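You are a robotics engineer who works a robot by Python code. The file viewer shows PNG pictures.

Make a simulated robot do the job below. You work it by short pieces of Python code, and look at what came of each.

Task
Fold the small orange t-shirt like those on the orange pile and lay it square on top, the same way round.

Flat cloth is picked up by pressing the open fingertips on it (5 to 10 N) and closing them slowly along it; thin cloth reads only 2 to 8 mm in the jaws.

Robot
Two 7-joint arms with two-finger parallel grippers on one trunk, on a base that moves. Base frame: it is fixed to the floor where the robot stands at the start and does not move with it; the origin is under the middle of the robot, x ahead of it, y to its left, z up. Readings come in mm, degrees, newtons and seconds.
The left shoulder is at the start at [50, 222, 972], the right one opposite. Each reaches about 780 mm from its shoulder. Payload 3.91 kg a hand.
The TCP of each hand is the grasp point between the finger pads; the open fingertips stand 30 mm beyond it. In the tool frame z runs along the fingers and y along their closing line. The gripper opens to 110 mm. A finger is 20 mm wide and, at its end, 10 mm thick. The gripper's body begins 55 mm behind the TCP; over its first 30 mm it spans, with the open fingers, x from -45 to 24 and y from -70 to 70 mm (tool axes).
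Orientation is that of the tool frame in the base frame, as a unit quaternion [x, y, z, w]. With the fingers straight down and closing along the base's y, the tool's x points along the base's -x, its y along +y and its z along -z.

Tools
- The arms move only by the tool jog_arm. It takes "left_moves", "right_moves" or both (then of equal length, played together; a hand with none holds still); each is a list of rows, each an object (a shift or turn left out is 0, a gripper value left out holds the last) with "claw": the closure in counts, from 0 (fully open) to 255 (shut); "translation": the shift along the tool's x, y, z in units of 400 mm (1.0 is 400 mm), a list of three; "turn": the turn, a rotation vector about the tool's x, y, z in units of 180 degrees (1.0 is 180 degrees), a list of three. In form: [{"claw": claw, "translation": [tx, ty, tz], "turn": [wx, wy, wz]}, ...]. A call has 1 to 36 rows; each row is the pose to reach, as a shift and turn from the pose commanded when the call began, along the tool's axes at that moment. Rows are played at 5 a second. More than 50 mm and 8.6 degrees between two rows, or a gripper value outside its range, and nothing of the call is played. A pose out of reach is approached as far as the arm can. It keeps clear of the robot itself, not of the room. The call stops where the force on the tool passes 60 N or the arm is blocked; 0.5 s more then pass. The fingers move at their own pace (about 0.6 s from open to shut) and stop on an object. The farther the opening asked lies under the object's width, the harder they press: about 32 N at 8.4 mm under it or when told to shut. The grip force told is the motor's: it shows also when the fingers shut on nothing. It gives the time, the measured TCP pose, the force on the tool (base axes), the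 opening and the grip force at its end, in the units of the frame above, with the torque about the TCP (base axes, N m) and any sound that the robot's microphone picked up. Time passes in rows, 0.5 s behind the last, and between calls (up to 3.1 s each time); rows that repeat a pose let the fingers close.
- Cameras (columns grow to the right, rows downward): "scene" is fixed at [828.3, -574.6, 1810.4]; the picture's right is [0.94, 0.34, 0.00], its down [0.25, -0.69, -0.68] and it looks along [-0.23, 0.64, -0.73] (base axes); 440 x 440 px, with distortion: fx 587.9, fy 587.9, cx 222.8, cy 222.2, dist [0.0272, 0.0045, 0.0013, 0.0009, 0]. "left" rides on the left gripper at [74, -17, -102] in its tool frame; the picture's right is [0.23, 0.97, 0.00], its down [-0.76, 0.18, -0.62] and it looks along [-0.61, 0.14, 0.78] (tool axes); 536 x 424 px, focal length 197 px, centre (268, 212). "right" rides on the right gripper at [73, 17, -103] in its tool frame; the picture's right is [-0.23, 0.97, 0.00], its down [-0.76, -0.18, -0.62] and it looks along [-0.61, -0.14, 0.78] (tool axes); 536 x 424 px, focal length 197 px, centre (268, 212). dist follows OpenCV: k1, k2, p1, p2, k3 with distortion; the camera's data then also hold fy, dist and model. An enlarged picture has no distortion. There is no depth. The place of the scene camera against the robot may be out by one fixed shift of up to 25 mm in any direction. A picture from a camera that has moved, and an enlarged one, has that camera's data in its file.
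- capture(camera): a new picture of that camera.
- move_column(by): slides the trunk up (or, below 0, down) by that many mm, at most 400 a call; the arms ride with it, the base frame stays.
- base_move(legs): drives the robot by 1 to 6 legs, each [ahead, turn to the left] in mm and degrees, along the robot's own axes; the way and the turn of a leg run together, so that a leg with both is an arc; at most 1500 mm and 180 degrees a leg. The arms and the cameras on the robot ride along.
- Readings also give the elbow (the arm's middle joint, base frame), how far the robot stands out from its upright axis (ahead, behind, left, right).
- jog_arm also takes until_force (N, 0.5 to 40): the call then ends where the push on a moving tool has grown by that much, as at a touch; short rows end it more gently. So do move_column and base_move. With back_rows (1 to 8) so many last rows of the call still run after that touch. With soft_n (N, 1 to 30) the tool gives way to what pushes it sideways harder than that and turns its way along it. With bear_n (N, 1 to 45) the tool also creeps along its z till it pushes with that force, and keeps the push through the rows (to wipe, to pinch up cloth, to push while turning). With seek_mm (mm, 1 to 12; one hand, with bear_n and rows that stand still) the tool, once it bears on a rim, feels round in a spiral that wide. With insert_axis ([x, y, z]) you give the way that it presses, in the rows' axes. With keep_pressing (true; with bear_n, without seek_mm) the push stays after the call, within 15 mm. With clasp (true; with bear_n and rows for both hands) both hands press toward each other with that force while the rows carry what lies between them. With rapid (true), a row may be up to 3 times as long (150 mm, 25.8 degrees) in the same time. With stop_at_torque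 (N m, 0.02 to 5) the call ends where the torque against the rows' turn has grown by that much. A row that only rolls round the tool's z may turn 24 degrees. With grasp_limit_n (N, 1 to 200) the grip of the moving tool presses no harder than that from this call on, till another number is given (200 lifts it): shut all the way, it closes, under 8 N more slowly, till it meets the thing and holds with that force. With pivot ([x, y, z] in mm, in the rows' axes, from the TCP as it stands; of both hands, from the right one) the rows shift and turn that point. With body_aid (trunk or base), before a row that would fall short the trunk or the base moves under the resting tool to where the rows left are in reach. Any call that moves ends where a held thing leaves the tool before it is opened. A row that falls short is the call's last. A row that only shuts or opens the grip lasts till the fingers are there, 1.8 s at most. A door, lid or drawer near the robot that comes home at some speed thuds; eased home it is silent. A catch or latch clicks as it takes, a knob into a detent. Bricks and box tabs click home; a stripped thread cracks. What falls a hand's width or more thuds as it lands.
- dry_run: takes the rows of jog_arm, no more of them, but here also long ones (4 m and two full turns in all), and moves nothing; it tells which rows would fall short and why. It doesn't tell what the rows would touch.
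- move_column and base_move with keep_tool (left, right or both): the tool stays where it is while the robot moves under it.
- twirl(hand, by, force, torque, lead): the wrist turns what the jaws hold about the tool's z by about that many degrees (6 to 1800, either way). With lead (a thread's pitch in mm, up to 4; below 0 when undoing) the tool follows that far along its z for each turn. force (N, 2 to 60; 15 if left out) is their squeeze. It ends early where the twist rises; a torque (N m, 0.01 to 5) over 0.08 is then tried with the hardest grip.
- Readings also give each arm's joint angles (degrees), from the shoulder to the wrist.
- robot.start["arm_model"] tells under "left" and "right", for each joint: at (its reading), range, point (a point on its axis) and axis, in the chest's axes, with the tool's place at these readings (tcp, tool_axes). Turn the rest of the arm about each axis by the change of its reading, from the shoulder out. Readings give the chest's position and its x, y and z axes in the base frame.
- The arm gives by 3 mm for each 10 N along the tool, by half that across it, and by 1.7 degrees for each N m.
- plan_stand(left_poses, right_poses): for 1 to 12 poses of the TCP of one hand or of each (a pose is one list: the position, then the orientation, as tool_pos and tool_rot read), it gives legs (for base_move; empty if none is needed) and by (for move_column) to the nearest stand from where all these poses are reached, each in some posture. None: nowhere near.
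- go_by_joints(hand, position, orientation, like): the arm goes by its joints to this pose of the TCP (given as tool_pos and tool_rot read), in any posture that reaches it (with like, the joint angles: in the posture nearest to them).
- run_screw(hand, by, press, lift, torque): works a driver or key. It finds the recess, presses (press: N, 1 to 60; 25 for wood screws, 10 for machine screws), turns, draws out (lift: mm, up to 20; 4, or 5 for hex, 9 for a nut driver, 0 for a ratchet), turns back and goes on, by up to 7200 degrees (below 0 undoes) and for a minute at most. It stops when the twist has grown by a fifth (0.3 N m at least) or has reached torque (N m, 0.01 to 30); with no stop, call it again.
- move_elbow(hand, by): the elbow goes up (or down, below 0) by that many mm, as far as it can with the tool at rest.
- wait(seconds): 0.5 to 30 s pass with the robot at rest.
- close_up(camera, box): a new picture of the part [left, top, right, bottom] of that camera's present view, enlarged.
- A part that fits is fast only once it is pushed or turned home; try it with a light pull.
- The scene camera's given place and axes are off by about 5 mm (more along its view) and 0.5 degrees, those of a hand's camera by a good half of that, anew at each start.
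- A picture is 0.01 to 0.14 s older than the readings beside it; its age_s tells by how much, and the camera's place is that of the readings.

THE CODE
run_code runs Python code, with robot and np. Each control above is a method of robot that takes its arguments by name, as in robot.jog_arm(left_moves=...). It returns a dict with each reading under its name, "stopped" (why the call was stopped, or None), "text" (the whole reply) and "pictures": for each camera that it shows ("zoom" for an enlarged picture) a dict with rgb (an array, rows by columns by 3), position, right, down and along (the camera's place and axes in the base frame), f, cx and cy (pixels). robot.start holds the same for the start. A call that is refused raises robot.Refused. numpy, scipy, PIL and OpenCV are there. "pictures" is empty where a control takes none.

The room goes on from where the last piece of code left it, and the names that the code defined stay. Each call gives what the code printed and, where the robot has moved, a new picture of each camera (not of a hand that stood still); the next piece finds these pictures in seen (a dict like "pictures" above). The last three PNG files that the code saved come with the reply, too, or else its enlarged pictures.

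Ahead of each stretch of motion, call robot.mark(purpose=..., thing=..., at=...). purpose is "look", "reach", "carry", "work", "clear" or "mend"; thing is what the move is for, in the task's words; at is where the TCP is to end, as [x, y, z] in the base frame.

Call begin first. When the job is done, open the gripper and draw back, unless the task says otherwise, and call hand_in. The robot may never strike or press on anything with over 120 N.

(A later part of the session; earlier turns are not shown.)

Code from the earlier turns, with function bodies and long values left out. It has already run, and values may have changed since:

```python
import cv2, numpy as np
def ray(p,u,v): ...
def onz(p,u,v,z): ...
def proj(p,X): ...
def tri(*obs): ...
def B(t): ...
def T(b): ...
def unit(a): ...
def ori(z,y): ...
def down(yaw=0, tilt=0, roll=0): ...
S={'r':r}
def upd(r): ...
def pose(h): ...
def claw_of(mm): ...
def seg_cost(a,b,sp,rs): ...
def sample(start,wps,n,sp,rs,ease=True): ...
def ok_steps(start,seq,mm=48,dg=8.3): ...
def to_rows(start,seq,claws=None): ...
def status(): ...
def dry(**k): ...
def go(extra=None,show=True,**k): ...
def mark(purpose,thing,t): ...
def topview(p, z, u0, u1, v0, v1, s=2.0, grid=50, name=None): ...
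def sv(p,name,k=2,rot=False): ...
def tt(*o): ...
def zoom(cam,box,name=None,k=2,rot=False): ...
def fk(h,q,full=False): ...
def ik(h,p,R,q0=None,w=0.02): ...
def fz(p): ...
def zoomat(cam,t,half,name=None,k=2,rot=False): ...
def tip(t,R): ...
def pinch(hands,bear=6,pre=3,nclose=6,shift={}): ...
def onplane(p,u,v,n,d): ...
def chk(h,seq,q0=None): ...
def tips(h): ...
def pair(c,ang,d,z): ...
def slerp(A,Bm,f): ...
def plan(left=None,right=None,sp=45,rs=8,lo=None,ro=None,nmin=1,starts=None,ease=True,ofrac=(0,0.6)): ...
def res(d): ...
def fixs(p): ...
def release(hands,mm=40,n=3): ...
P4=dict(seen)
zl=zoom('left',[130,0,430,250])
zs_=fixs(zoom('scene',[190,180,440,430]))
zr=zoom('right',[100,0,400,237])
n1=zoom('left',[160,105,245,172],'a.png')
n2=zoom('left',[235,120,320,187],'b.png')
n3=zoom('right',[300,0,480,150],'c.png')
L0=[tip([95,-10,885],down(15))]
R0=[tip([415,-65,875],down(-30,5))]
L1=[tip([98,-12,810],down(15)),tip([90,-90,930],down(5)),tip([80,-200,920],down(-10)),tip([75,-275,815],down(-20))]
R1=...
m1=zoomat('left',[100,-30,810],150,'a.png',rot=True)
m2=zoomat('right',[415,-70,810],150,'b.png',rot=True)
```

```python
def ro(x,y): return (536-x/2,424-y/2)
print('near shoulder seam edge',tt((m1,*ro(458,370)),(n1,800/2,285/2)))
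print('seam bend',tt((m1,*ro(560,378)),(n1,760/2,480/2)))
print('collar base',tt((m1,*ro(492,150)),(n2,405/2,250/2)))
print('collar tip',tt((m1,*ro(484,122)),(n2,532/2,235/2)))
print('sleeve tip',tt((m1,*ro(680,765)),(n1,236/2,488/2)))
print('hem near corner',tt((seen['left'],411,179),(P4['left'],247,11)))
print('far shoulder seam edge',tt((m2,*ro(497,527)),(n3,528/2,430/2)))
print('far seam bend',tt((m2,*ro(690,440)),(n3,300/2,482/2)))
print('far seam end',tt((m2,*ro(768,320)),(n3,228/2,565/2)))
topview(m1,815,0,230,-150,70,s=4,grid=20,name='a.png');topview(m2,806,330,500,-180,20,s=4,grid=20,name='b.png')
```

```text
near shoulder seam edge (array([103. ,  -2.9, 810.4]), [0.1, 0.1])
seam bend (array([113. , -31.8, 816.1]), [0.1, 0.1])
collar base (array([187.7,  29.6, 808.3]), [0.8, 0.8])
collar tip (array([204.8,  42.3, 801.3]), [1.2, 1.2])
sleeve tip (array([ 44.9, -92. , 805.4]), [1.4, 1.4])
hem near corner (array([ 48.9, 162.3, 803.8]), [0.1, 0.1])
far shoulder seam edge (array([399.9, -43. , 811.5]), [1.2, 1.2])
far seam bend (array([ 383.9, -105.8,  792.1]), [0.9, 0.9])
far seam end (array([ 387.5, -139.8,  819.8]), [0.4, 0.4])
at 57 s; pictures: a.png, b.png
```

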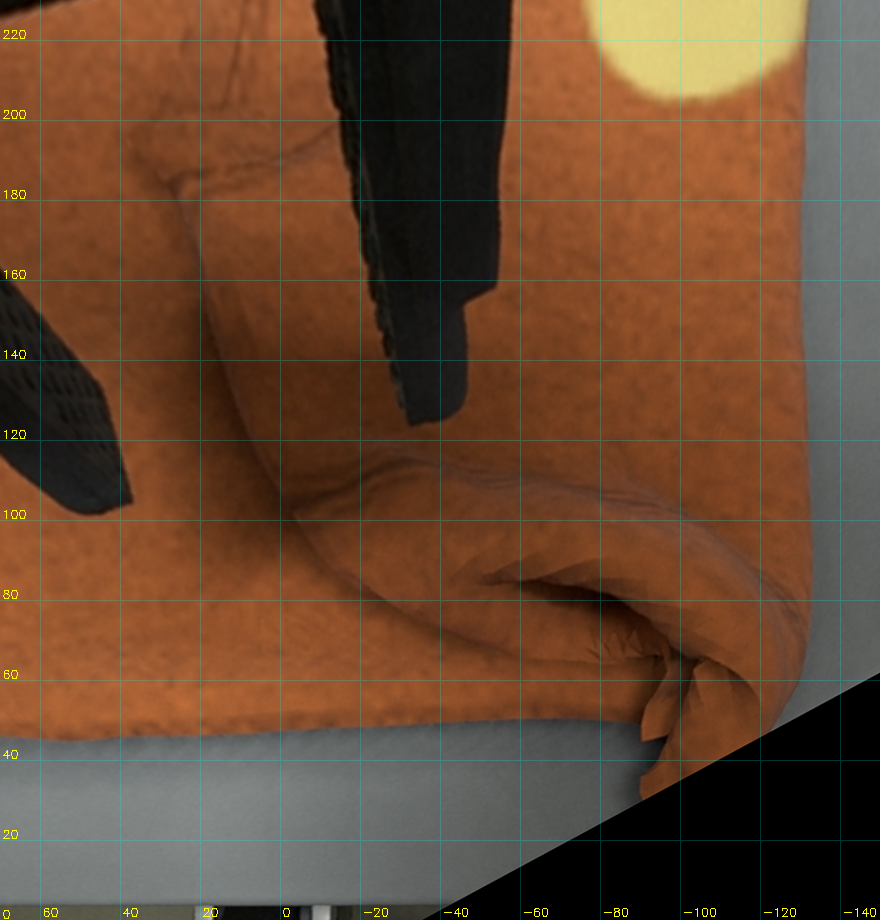

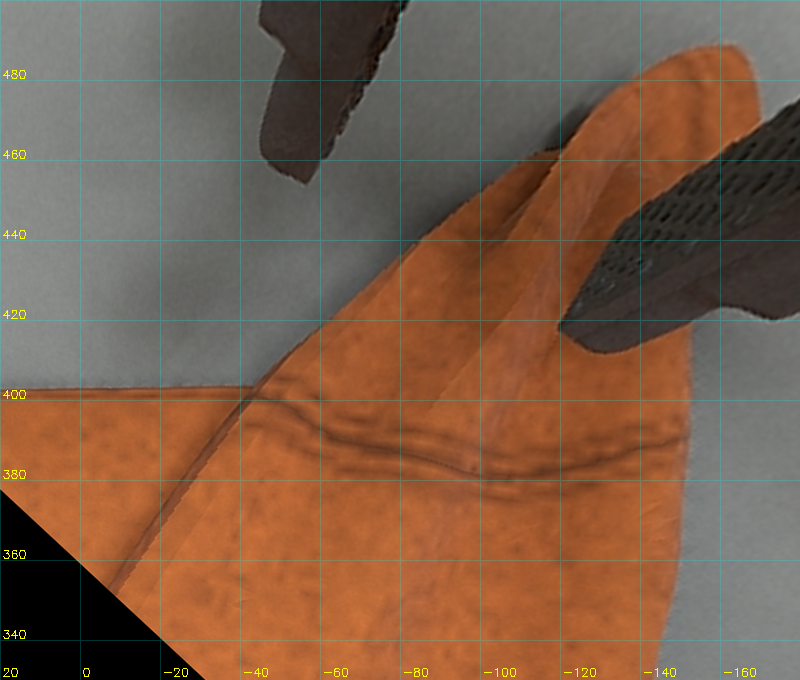

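```python
def close_rows(hands,n=6):
    m={}
    for h in hands:
        c0=claw_of(S['r'][h+'_opening'])
        m[h+'_moves']=[{'claw':int(round(c0+(255-c0)*(i+1)/n))} for i in range(n)]
    r=upd(robot.jog_arm(**m));status();return r
L=[tip([107,-12,806.5],down(28))];R_=[tip([421,-72,802],down(-20,5))]
mark('reach','shoulders of the small orange t-shirt',R_[-1][0])
r=go(left=L,right=R_,sp=22,lo=48,ro=44)
r=close_rows(['left','right'])
m1=zoomat('left',[100,-12,810],110,'a.png',rot=True)
m2=zoomat('right',[420,-70,810],110,'b.png',rot=True)
```

```text
t 58.8 stopped None base [-182.5  -33.4] 13.0 chest z 1122.3
left [106.8 -12.2 837. ] z [0.0, -0.0, -1.0] y [-0.47, 0.89, -0.0] open 47.3 grip 0.0 F [-1.1, 2.0, 1.2] 
   q [104.4, 9.7, -122.9, 120.2, 87.7, -56.6, 134.8] elbow [ 159.7  223.9 1185. ]
right [418.8 -70.7 834.5] z [0.08, -0.03, -1.0] y [0.34, 0.94, -0.0] open 45.1 grip 0.0 F [-0.1, 0.8, 4.5] 
   q [86.2, -6.0, -115.4, 30.1, -74.4, 71.6, -124.6] elbow [ 161.5 -205.4 1094. ]
t 61.6 stopped None base [-182.5  -33.4] 13.0 chest z 1122.3
left [106.4 -12.5 837.5] z [0.0, 0.01, -1.0] y [-0.47, 0.89, 0.0] open 3.2 grip 29.0 F [-0.9, 2.4, 2.7] 
   q [104.5, 9.3, -122.8, 120.1, 87.8, -57.0, 135.2] elbow [ 159.2  222.  1186. ]
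right [419.3 -71.  834.6] z [0.08, -0.03, -1.0] y [0.34, 0.94, -0.0] open 3.0 grip 23.3 F [-0.1, -0.2, 5.4] 
   q [86.1, -6.0, -115.3, 29.9, -74.4, 71.6, -124.7] elbow [ 161.5 -205.4 1094. ]
at 62 s; pictures: scene, right, left, a.png, b.png
```

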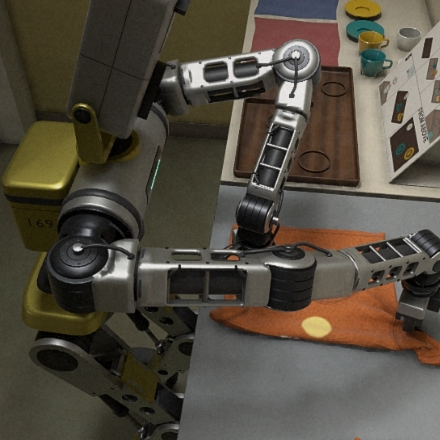

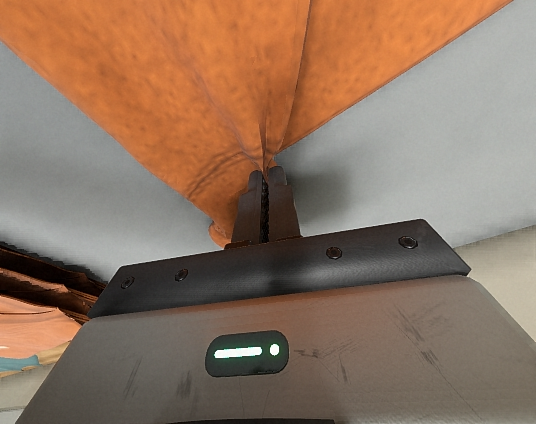

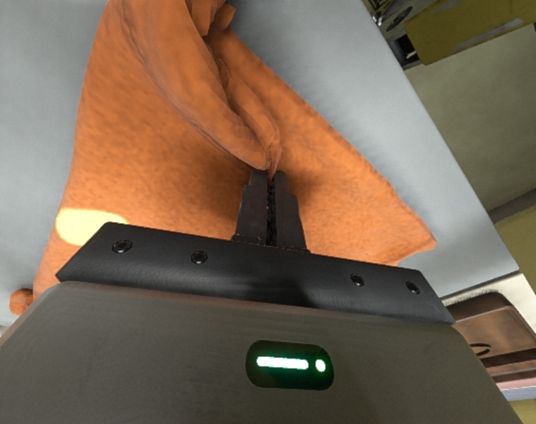

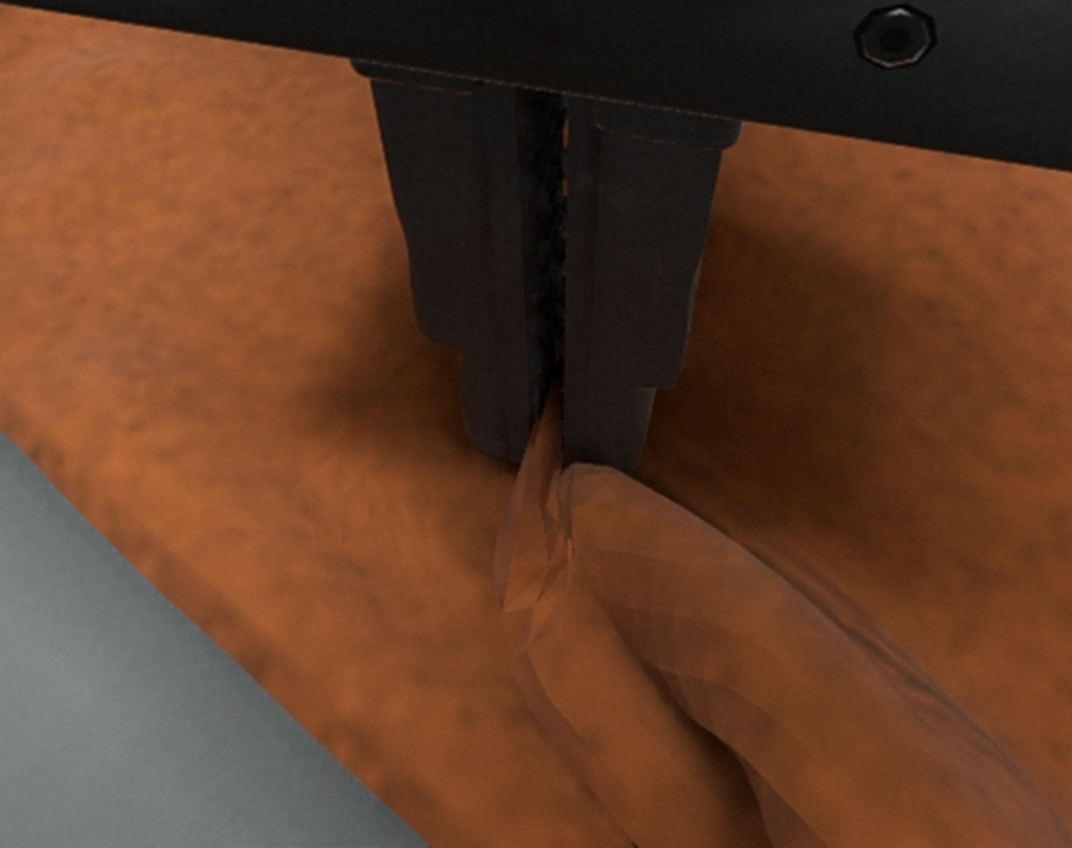

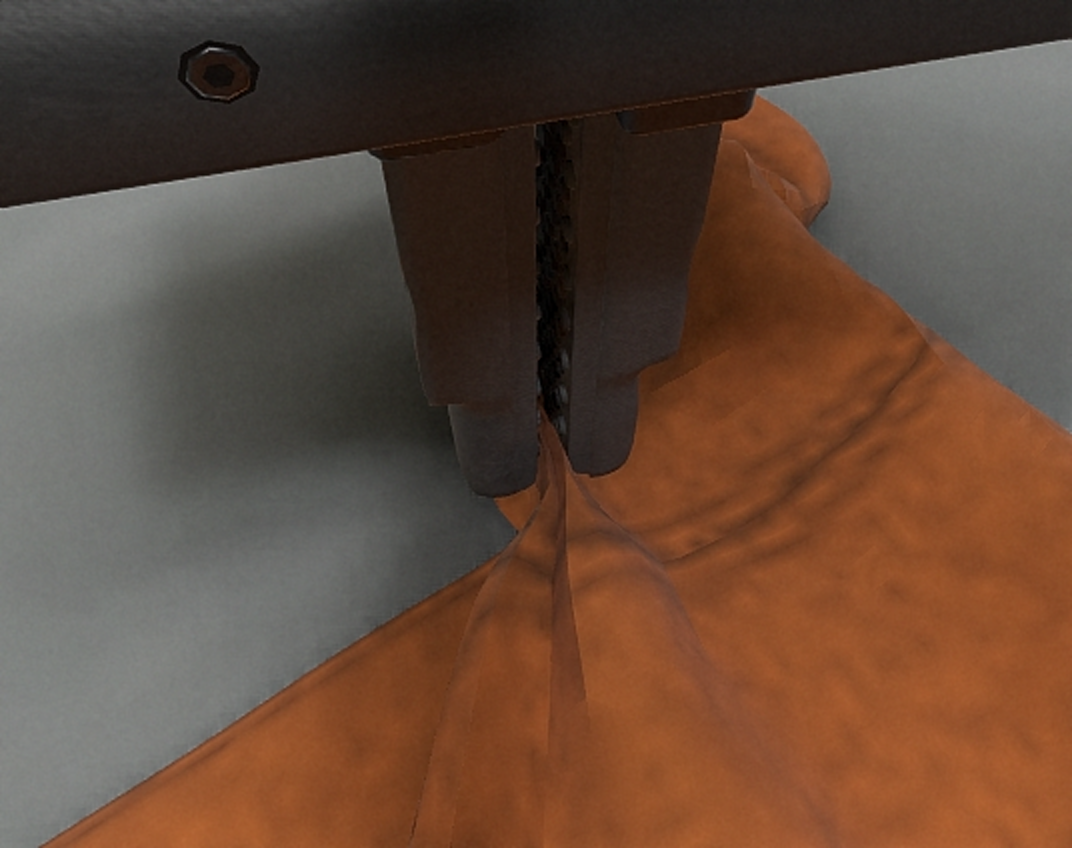

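```python
L=[tip([103,-35,860],down(22)),tip([92,-115,905],down(8,0,-6))]
R_=[tip([419,-85,845],down(-18,5)),tip([412,-135,885],down(-10,8))]
L1=[tip([82,-205,880],down(-10,0,-14)),tip([77,-255,815],down(-18,0,-20))]
R1=[tip([405,-200,865],down(-3,8)),tip([402,-243,815],down(2,8))]
dry(left=L+L1,right=R_+R1,sp=25,rs=6)
mark('work','small orange t-shirt',R1[-1][0])
r=go(left=L,right=R_,sp=25,rs=6)
```

```text
15 rows; every row is in reach
t 64.4 stopped None base [-182.5  -33.4] 13.0 chest z 1122.9
left [  93.2 -110.7  934.4] z [0.01, -0.11, -0.99] y [-0.14, 0.98, -0.11] open 3.2 grip 29.0 F [0.4, 2.1, -0.6] 
   q [110.1, 0.8, -105.1, 112.4, 101.8, -63.5, 115.7] elbow [ 151.2  175.6 1220. ]
right [ 407.1 -134.   911.8] z [0.14, -0.02, -0.99] y [0.17, 0.99, 0.0] open 2.9 grip 23.3 F [-0.3, 2.3, -0.3] 
   q [99.5, 13.2, -114.4, 59.9, -77.0, 71.0, -126.1] elbow [ 159.3 -304.6 1163. ]
at 65 s; pictures: scene, right, left
```

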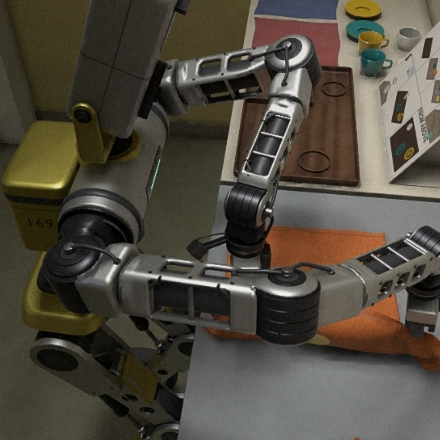

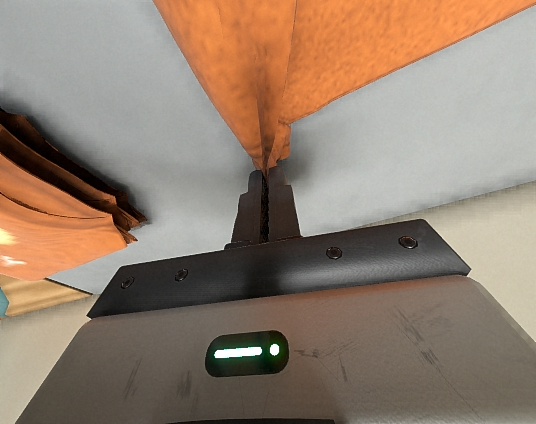

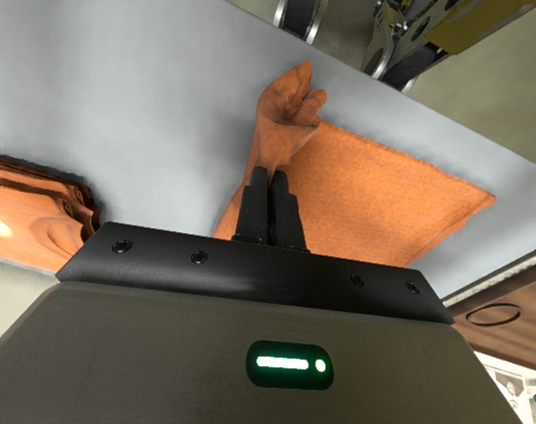

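```python
L1=[tip([82,-210,880],down(-8,0,-14)),tip([77,-262,817],down(-18,0,-20))]
R1=[tip([406,-205,865],down(-3,8)),tip([403,-250,817],down(2,8))]
r=go(left=L1,right=R1,sp=40,rs=8)
```

```text
t 66.3 stopped None base [-182.5  -33.3] 13.0 chest z 1122.9
left [  79.7 -252.8  845.4] z [-0.1, -0.33, -0.94] y [0.29, 0.89, -0.34] open 3.2 grip 28.8 F [0.9, 5.2, 1.7] 
   q [90.6, -18.6, -109.4, 85.8, 93.3, -50.5, 85.3] elbow [ 145.3   78.2 1119. ]
right [ 398.2 -250.1  847.3] z [0.13, 0.0, -0.99] y [-0.03, 1.0, -0.0] open 2.9 grip 23.7 F [0.4, 1.4, 1.0] 
   q [94.8, 29.0, -117.9, 66.4, -79.8, 62.2, -146.7] elbow [ 136.5 -382.4 1136. ]
at 66 s; pictures: scene, right, left
```

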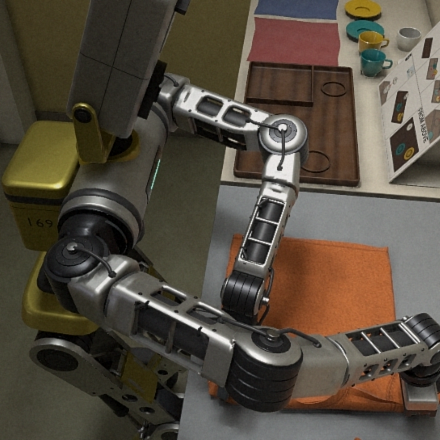

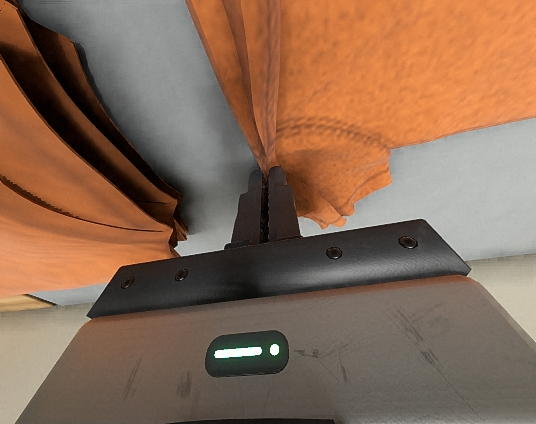

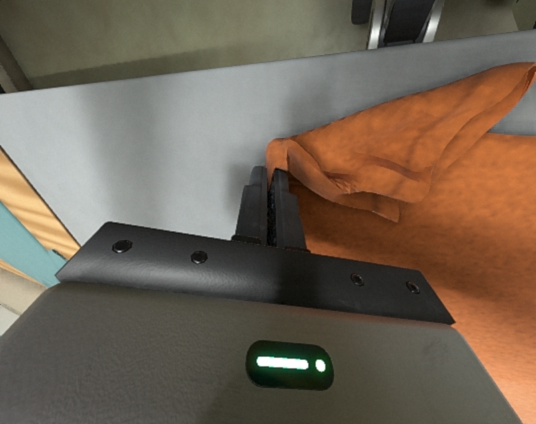

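```python
mark('clear','small orange t-shirt',[250,-330,1100])
release(['left','right'],40)
L=[tip([78,-255,880],down(-18,0,-20)),tip([130,60,1090],down(-50,-5))]
R_=[tip([403,-250,880],down(2,8)),tip([215,-290,1090],down(0,-8))]
dry(left=L,right=R_)
r=go(left=L,right=R_)
def views(z=805,u0=-20,u1=520,v0=-350,v1=230,s=1.8,cams=('left','right','scene')):
    out={}
    for cam,nm in zip(cams,'abc'):
        p=robot.capture(camera=cam)['pictures'][cam];H,W=p['rgb'].shape[:2]
        g=np.array([[u,v,z] for u in np.linspace(u0,u1,5) for v in np.linspace(v0,v1,5)])
        q=proj(p,B(g));x0,y0=np.clip(q.min(0),0,[W-40,H-40]);x1,y1=np.clip(q.max(0),40,[W,H if cam=='scene' else 280])
        zz=fixs(zoom(cam,[x0,y0,x1,y1]));out[cam]=zz
        topview(zz,z,u0,u1,v0,v1,s=s,name=nm+'.png')
    return out
V=views()
```

```text
14 rows; every row is in reach
t 71.2 stopped None base [-182.5  -33.4] 13.0 chest z 1122.6
left [ 133.2   58.  1119.8] z [-0.06, 0.07, -1.0] y [0.76, 0.64, -0.0] open 40.2 grip 0.2 F [-0.4, 2.0, -0.9] 
   q [118.5, 30.6, -83.7, 111.5, 124.0, -103.6, 35.7] elbow [ 102.7  325.  1252. ]
right [ 218.3 -289.3 1119.7] z [-0.13, -0.0, -0.99] y [-0.0, 1.0, -0.0] open 39.8 grip 0.0 F [-0.6, 1.5, 0.1] 
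   q [130.8, 50.4, -109.9, 96.5, -58.3, 105.2, -135.4] elbow [  26.8 -471.3 1251. ]
at 71 s; pictures: scene, right, left, a.png, b.png, c.png
```

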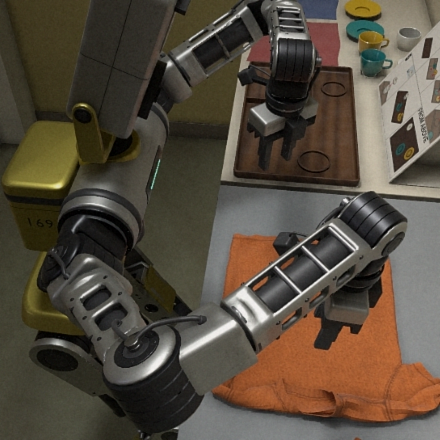

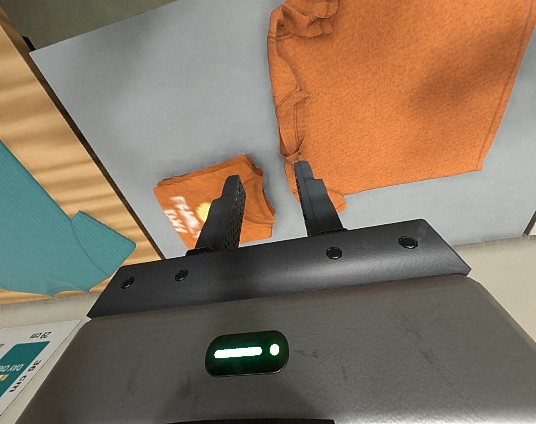

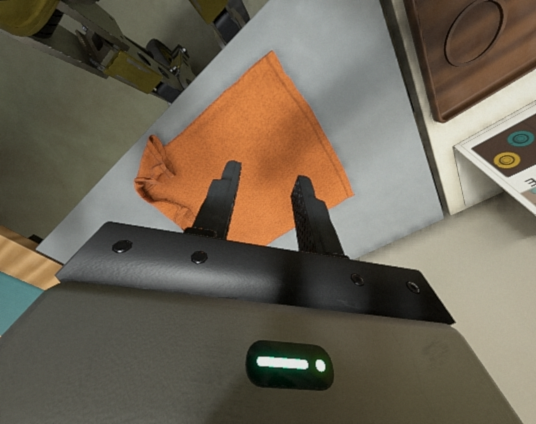

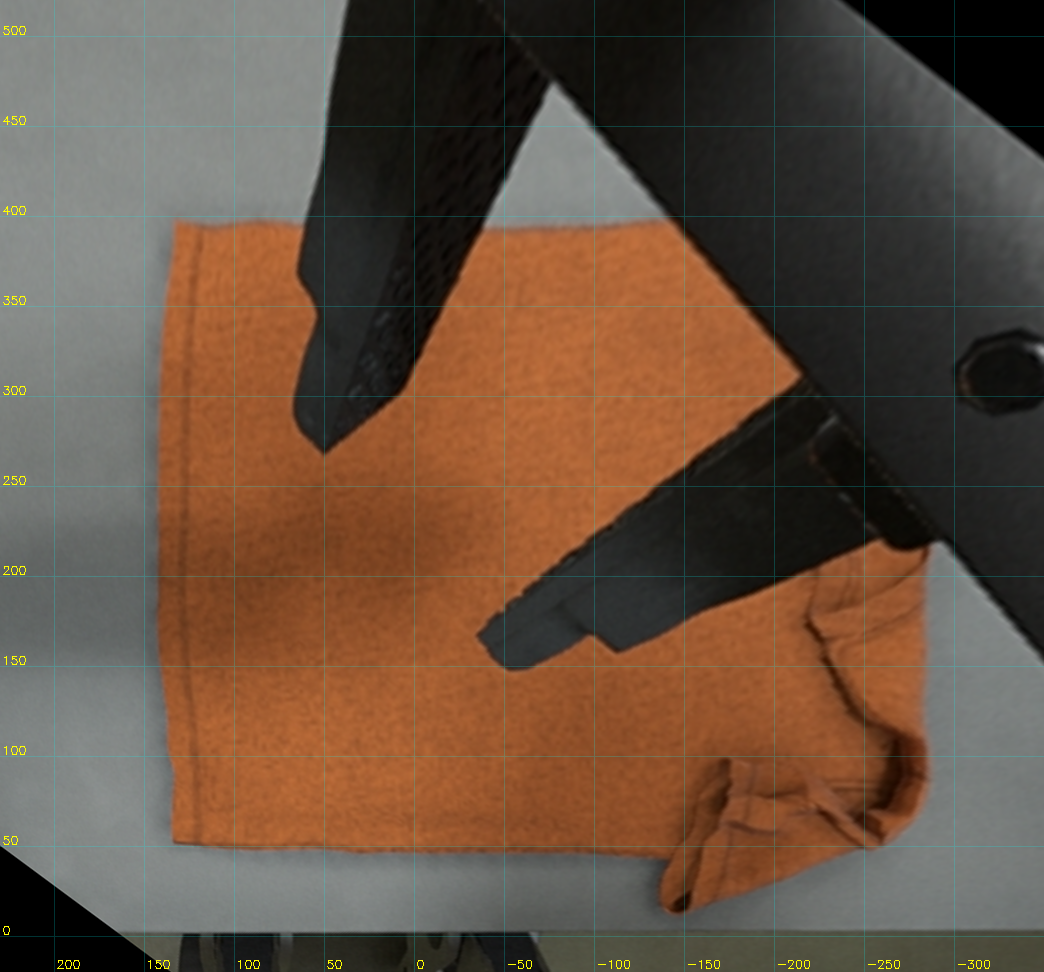

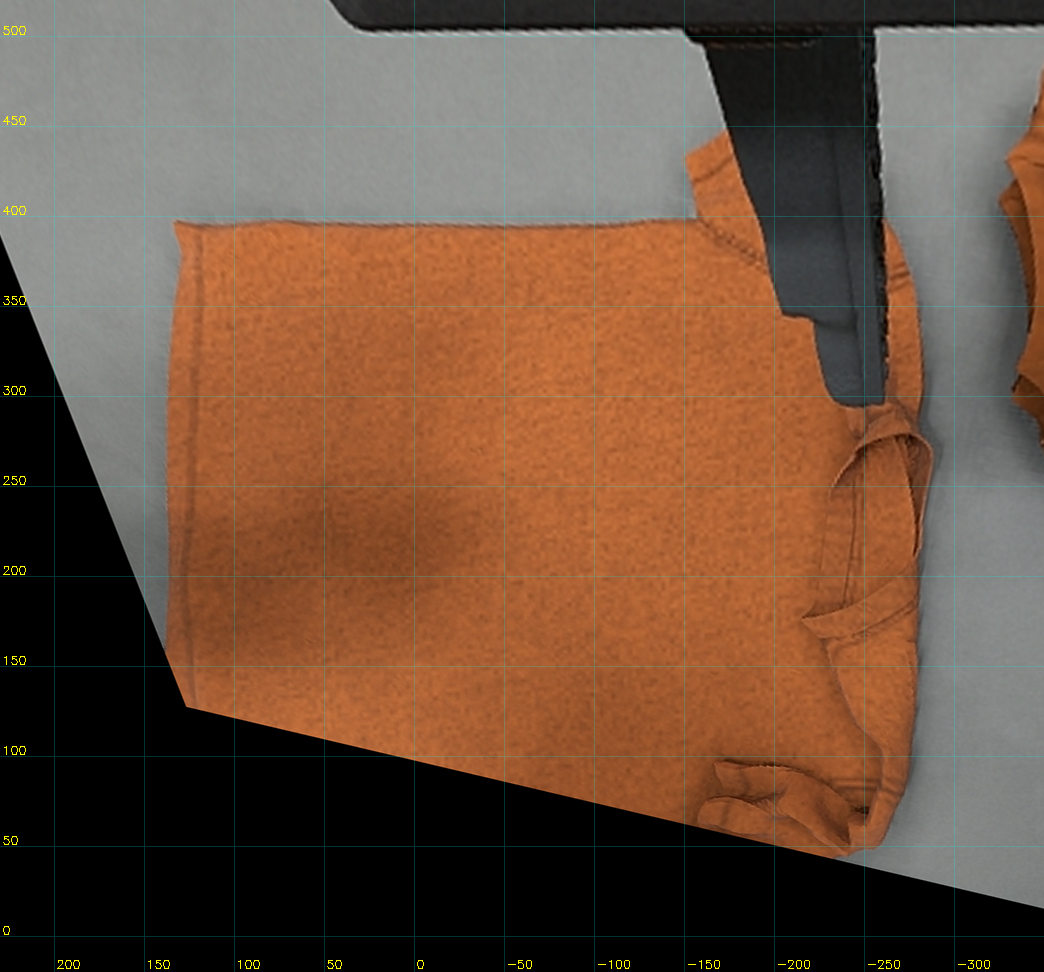

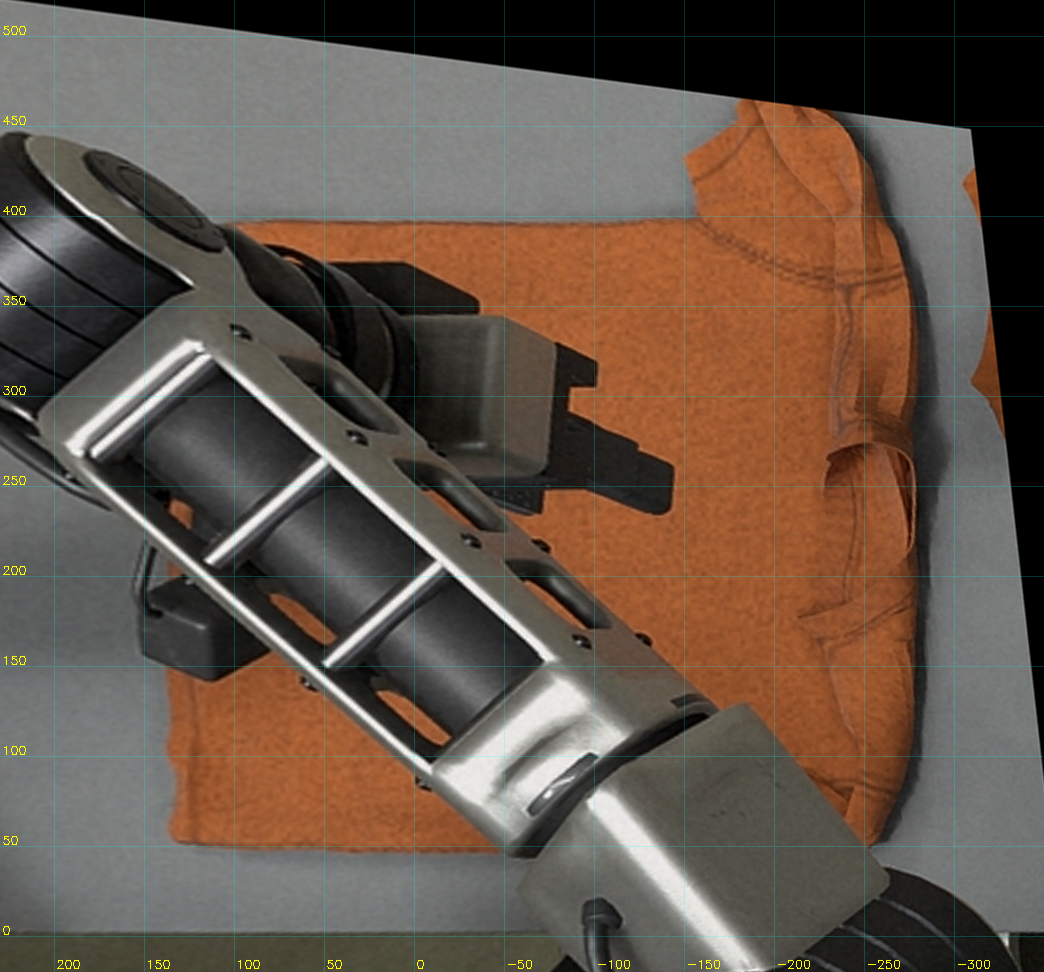

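```python
P5=dict(seen)
k1=zoom('right',[235,70,355,165],'a.png',rot=True)
k2=fixs(zoom('scene',[280,350,440,440],'b.png'))
k3=zoom('left',[115,125,215,215],'c.png',rot=True)
k4=zoom('right',[250,0,370,95])
```

```text
at 71 s; pictures: a.png, b.png, c.png
```

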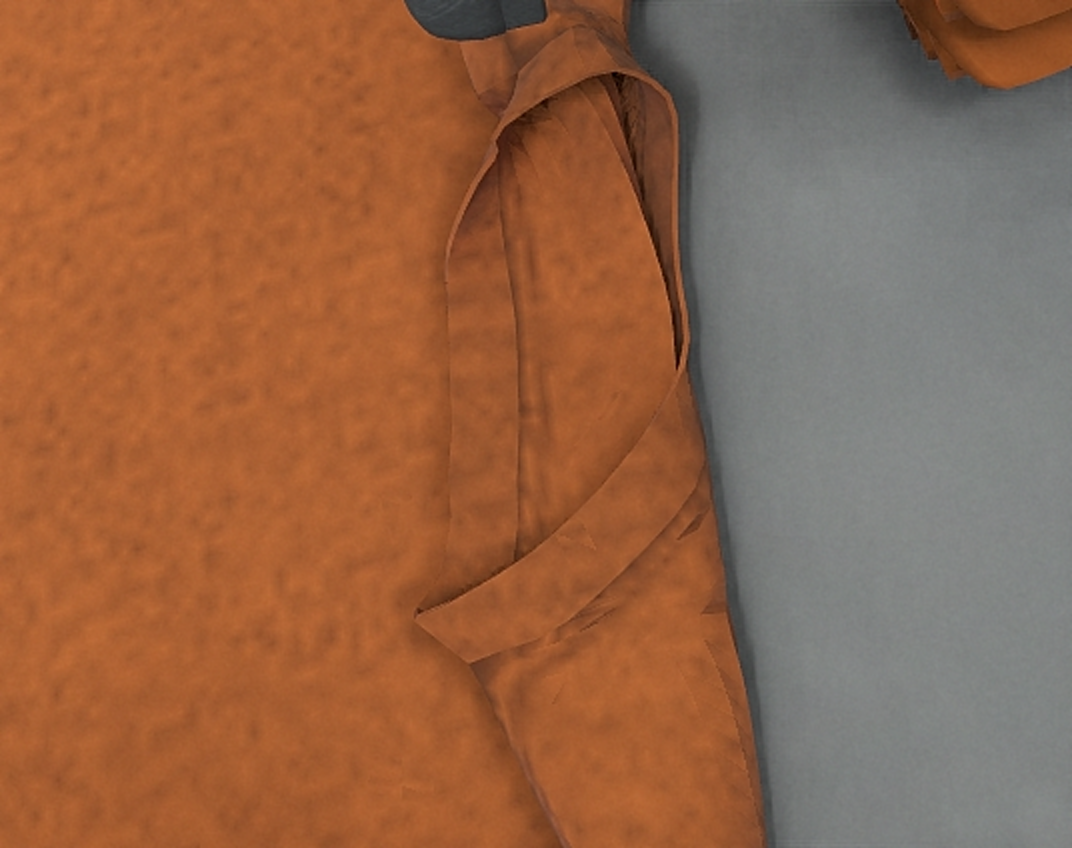

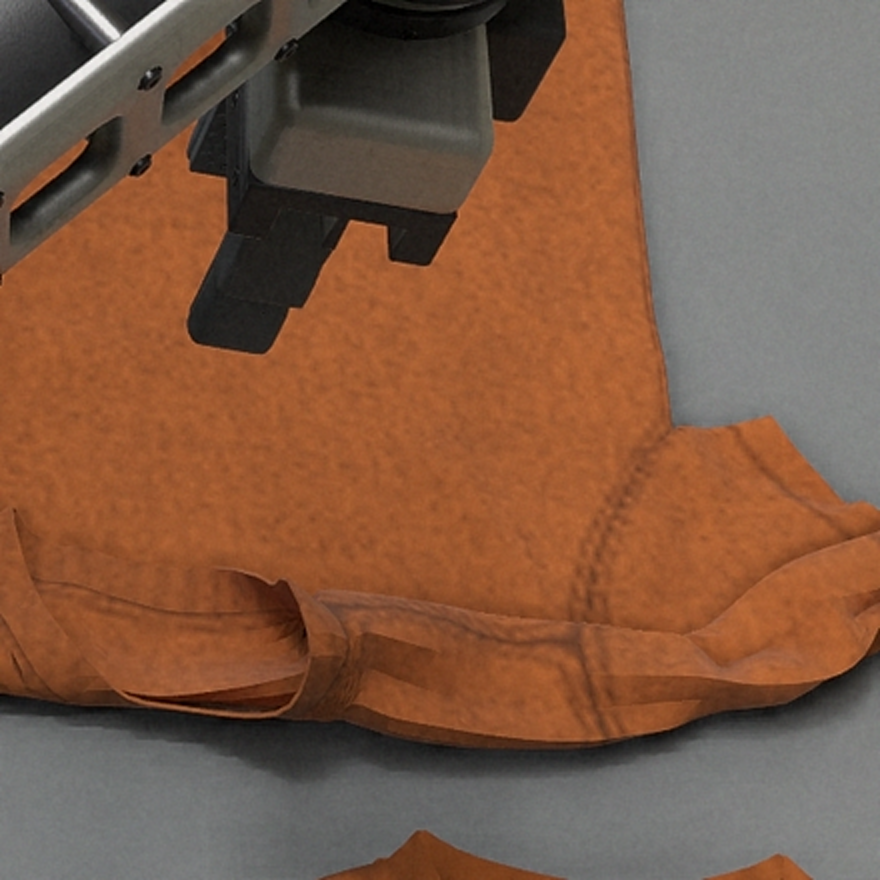

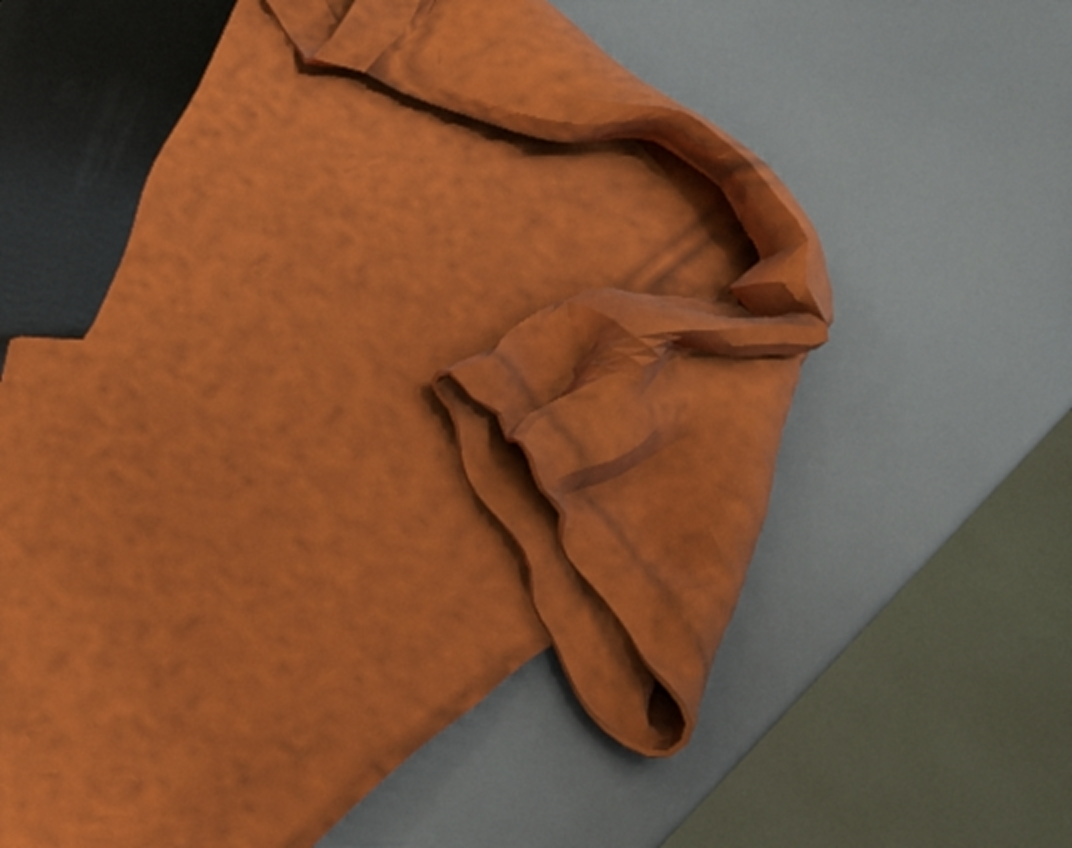

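```python
print('far tip',tt((k1,*ro(497,140)),(k2,280/2,583/2)))
print('band',tt((k1,*ro(600,73)),(k2,308/2,640/2)),tt((k1,*ro(672,100)),(k2,297/2,708/2)))
print('back band',tt((k1,*ro(449,250)),(k2,220/2,571/2)))
print('near tip',tt((k1,*ro(417,612)),(k2,15/2,508/2)),tt((k1,*ro(417,612)),(k3,*ro(305,63))))
sv(k4,'a.png',rot=True)
topview(k1,810,140,320,-320,-180,s=4,grid=20,name='b.png')
```

```text
far tip (array([ 261.8, -246.8,  835.4]), [0.3, 0.3])
band (array([ 268.4, -271.4,  847.1]), [0.1, 0.1]) (array([ 265.7, -285.9,  829.1]), [1.5, 1.5])
back band (array([ 246.1, -231.2,  810.2]), [0.6, 0.6])
near tip (array([ 177.7, -215.7,  809.3]), [0.1, 0.1]) (array([ 178. , -215.3,  807.2]), [0.3, 0.3])
at 71 s; pictures: a.png, b.png
```

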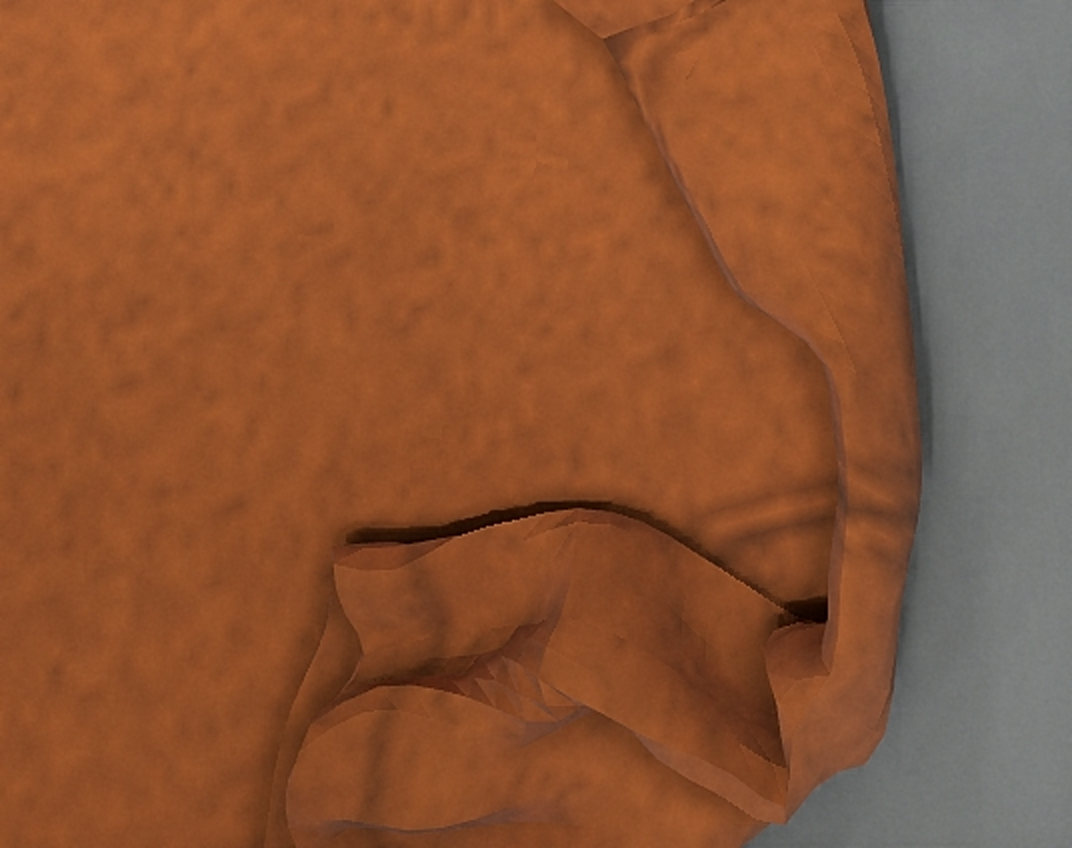

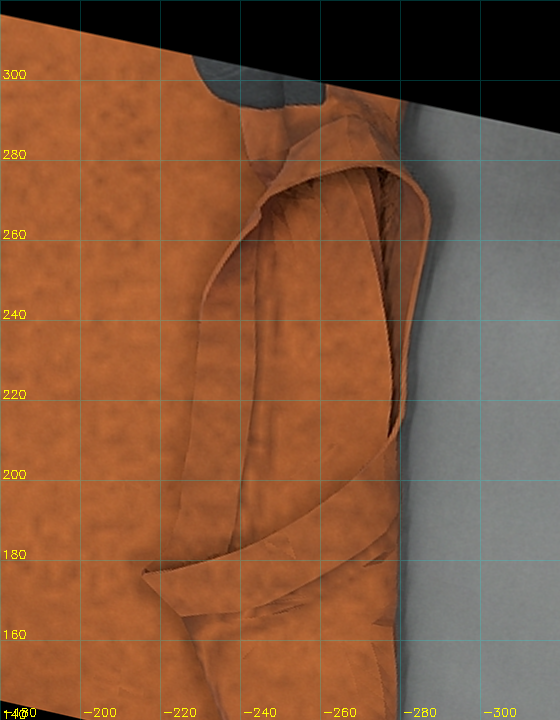

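```python
L=[tip([224,108,880],down(-88)),tip([224,110,808],down(-90))]
R_=[tip([260,-246,880],down(-54)),tip([262,-244,817],down(-56))]
mark('reach','collar and hem of the small orange t-shirt',R_[-1][0])
r=go(left=L,right=R_,lo=110,ro=36,sp=40)
m2=zoomat('right',[262,-244,825],110,'a.png',rot=True)
```

```text
t 73.7 stopped None base [-182.5  -33.4] 13.0 chest z 1122.6
left [224.8 109.5 837.3] z [-0.0, 0.0, -1.0] y [1.0, -0.01, -0.0] open 110.0 grip 0.0 F [0.0, 2.8, 1.1] 
   q [84.1, 39.7, -101.2, 107.9, 81.0, -77.3, -20.6] elbow [ 110.4  365.3 1094. ]
right [ 260.9 -243.8  845.8] z [-0.01, 0.0, -1.0] y [0.83, 0.56, -0.0] open 37.0 grip 0.0 F [0.9, 1.2, 0.4] 
   q [103.5, 42.1, -125.1, 101.0, -83.9, 63.0, -69.8] elbow [  95.6 -441.5 1166. ]
at 74 s; pictures: scene, right, left, a.png
```

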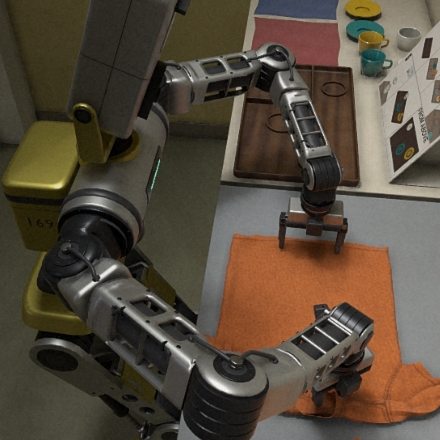

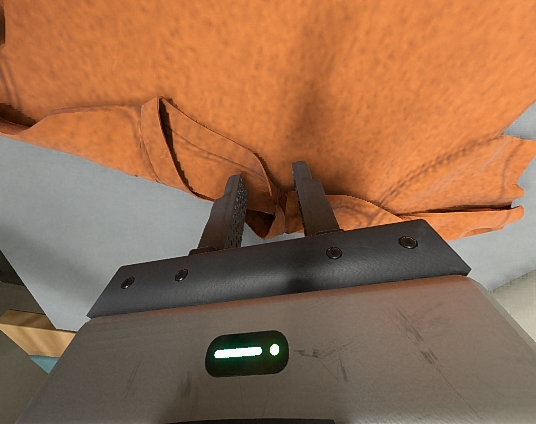

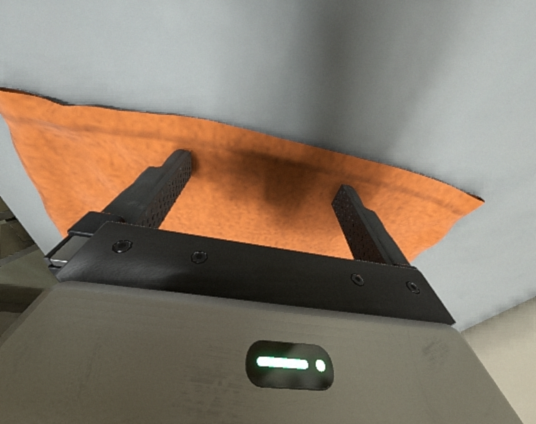

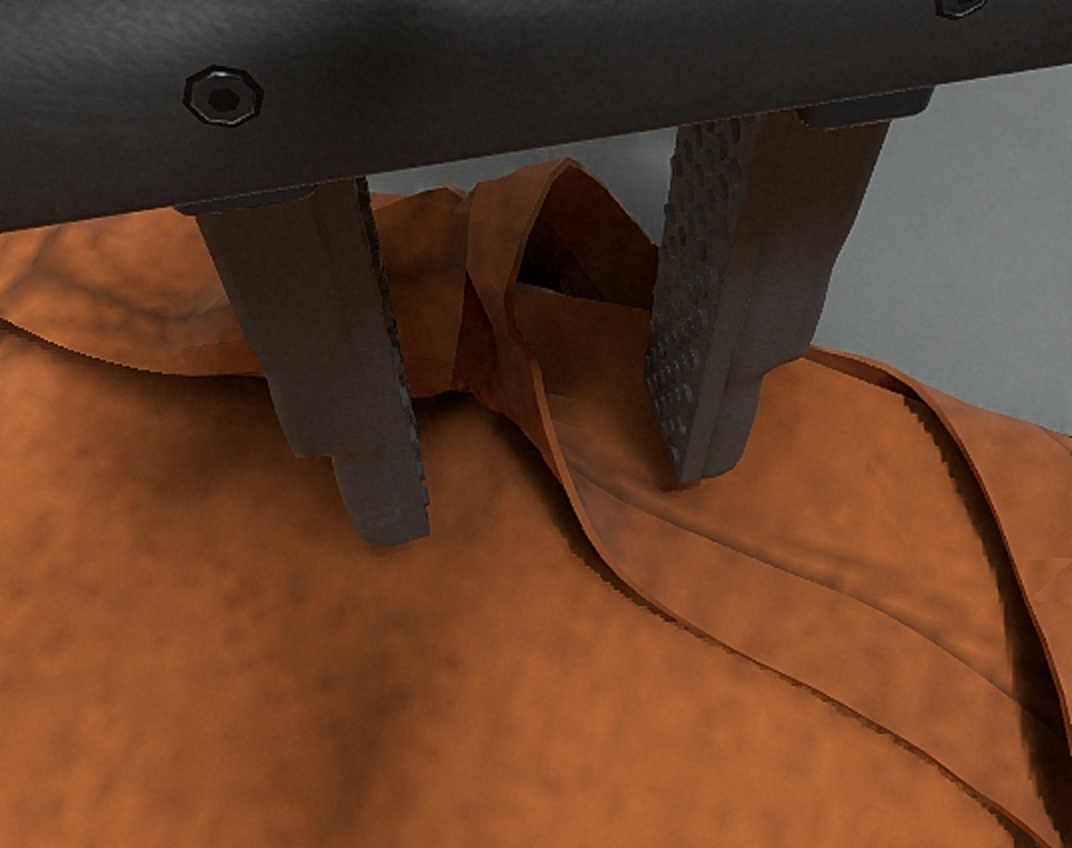

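```python
mark('work','collar of the small orange t-shirt',[273,-256,865])
r=close_rows(['right'],3)
r=go(right=[tip([273,-256,835],down(-35))],sp=15,rs=7,show=False)
mark('work','small orange t-shirt',[224,205,833])
p,R=pose('left')
rows=[{'translation':[0,0,0]}]*2+[{'translation':[float(x) for x in R.T@np.array([0,d,0])/400]} for d in (5,15,28,42,56,70,82,91,95)]
r=upd(robot.jog_arm(left_moves=rows,bear_n=5));status()
```

```text
t 80.5 stopped None base [-182.5  -33.4] 13.0 chest z 1122.6
left [224.8 109.2 837.8] z [-0.0, 0.0, -1.0] y [1.0, -0.01, -0.0] open 110.0 grip 0.1 F [-0.1, 2.8, 1.1] 
   q [84.2, 39.7, -101.2, 107.9, 81.0, -77.4, -20.5] elbow [ 110.4  365.3 1094. ]
right [ 260.9 -243.9  846.2] z [-0.01, 0.0, -1.0] y [0.83, 0.56, -0.0] open 2.0 grip 32.1 F [1.0, 1.2, 0.3] 
   q [103.6, 42.2, -125.1, 101.1, -83.9, 63.0, -69.9] elbow [  95.6 -441.5 1166. ]
t 84.3 stopped None base [-182.5  -33.4] 13.0 chest z 1122.6
left [224.2 202.9 832.3] z [-0.0, -0.0, -1.0] y [1.0, -0.0, -0.0] open 109.9 grip 0.0 F [1.6, -1.7, 4.6] 
   q [83.3, 55.2, -101.2, 109.7, 80.8, -75.6, -34.0] elbow [  54.5  424.  1097. ]
right [ 273.4 -255.4  865.7] z [0.0, 0.01, -1.0] y [0.57, 0.82, 0.01] open 2.0 grip 32.1 F [-2.4, 2.8, -1.2] 
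   q [104.4, 43.9, -122.6, 99.0, -82.3, 66.2, -94.7] elbow [  89.8 -448.4 1168. ]
at 84 s; pictures: scene, right, left
```

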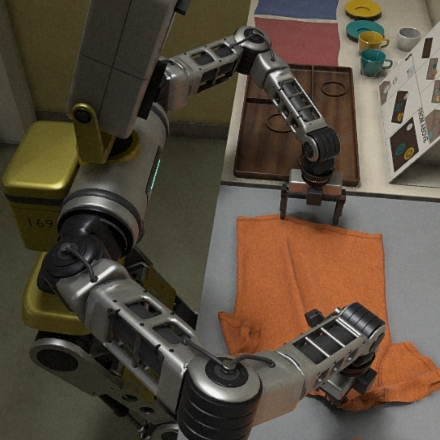

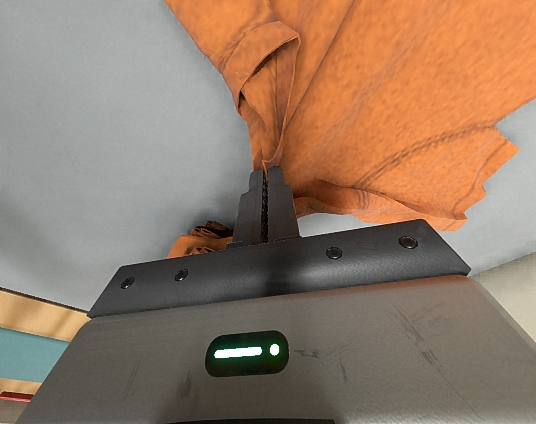

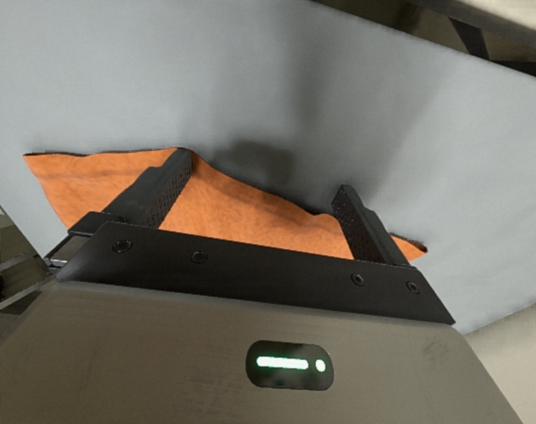

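```python
a=fixs(zoom('scene',[200,195,440,435]));topview(a,805,-20,520,-350,260,s=1.8,name='a.png')
b=zoom('right',[140,0,536,280],'b.png',rot=True)
topview(seen['right'],810,100,500,-350,-50,s=2.5,name='c.png')
```

```text
at 84 s; pictures: a.png, b.png, c.png
```

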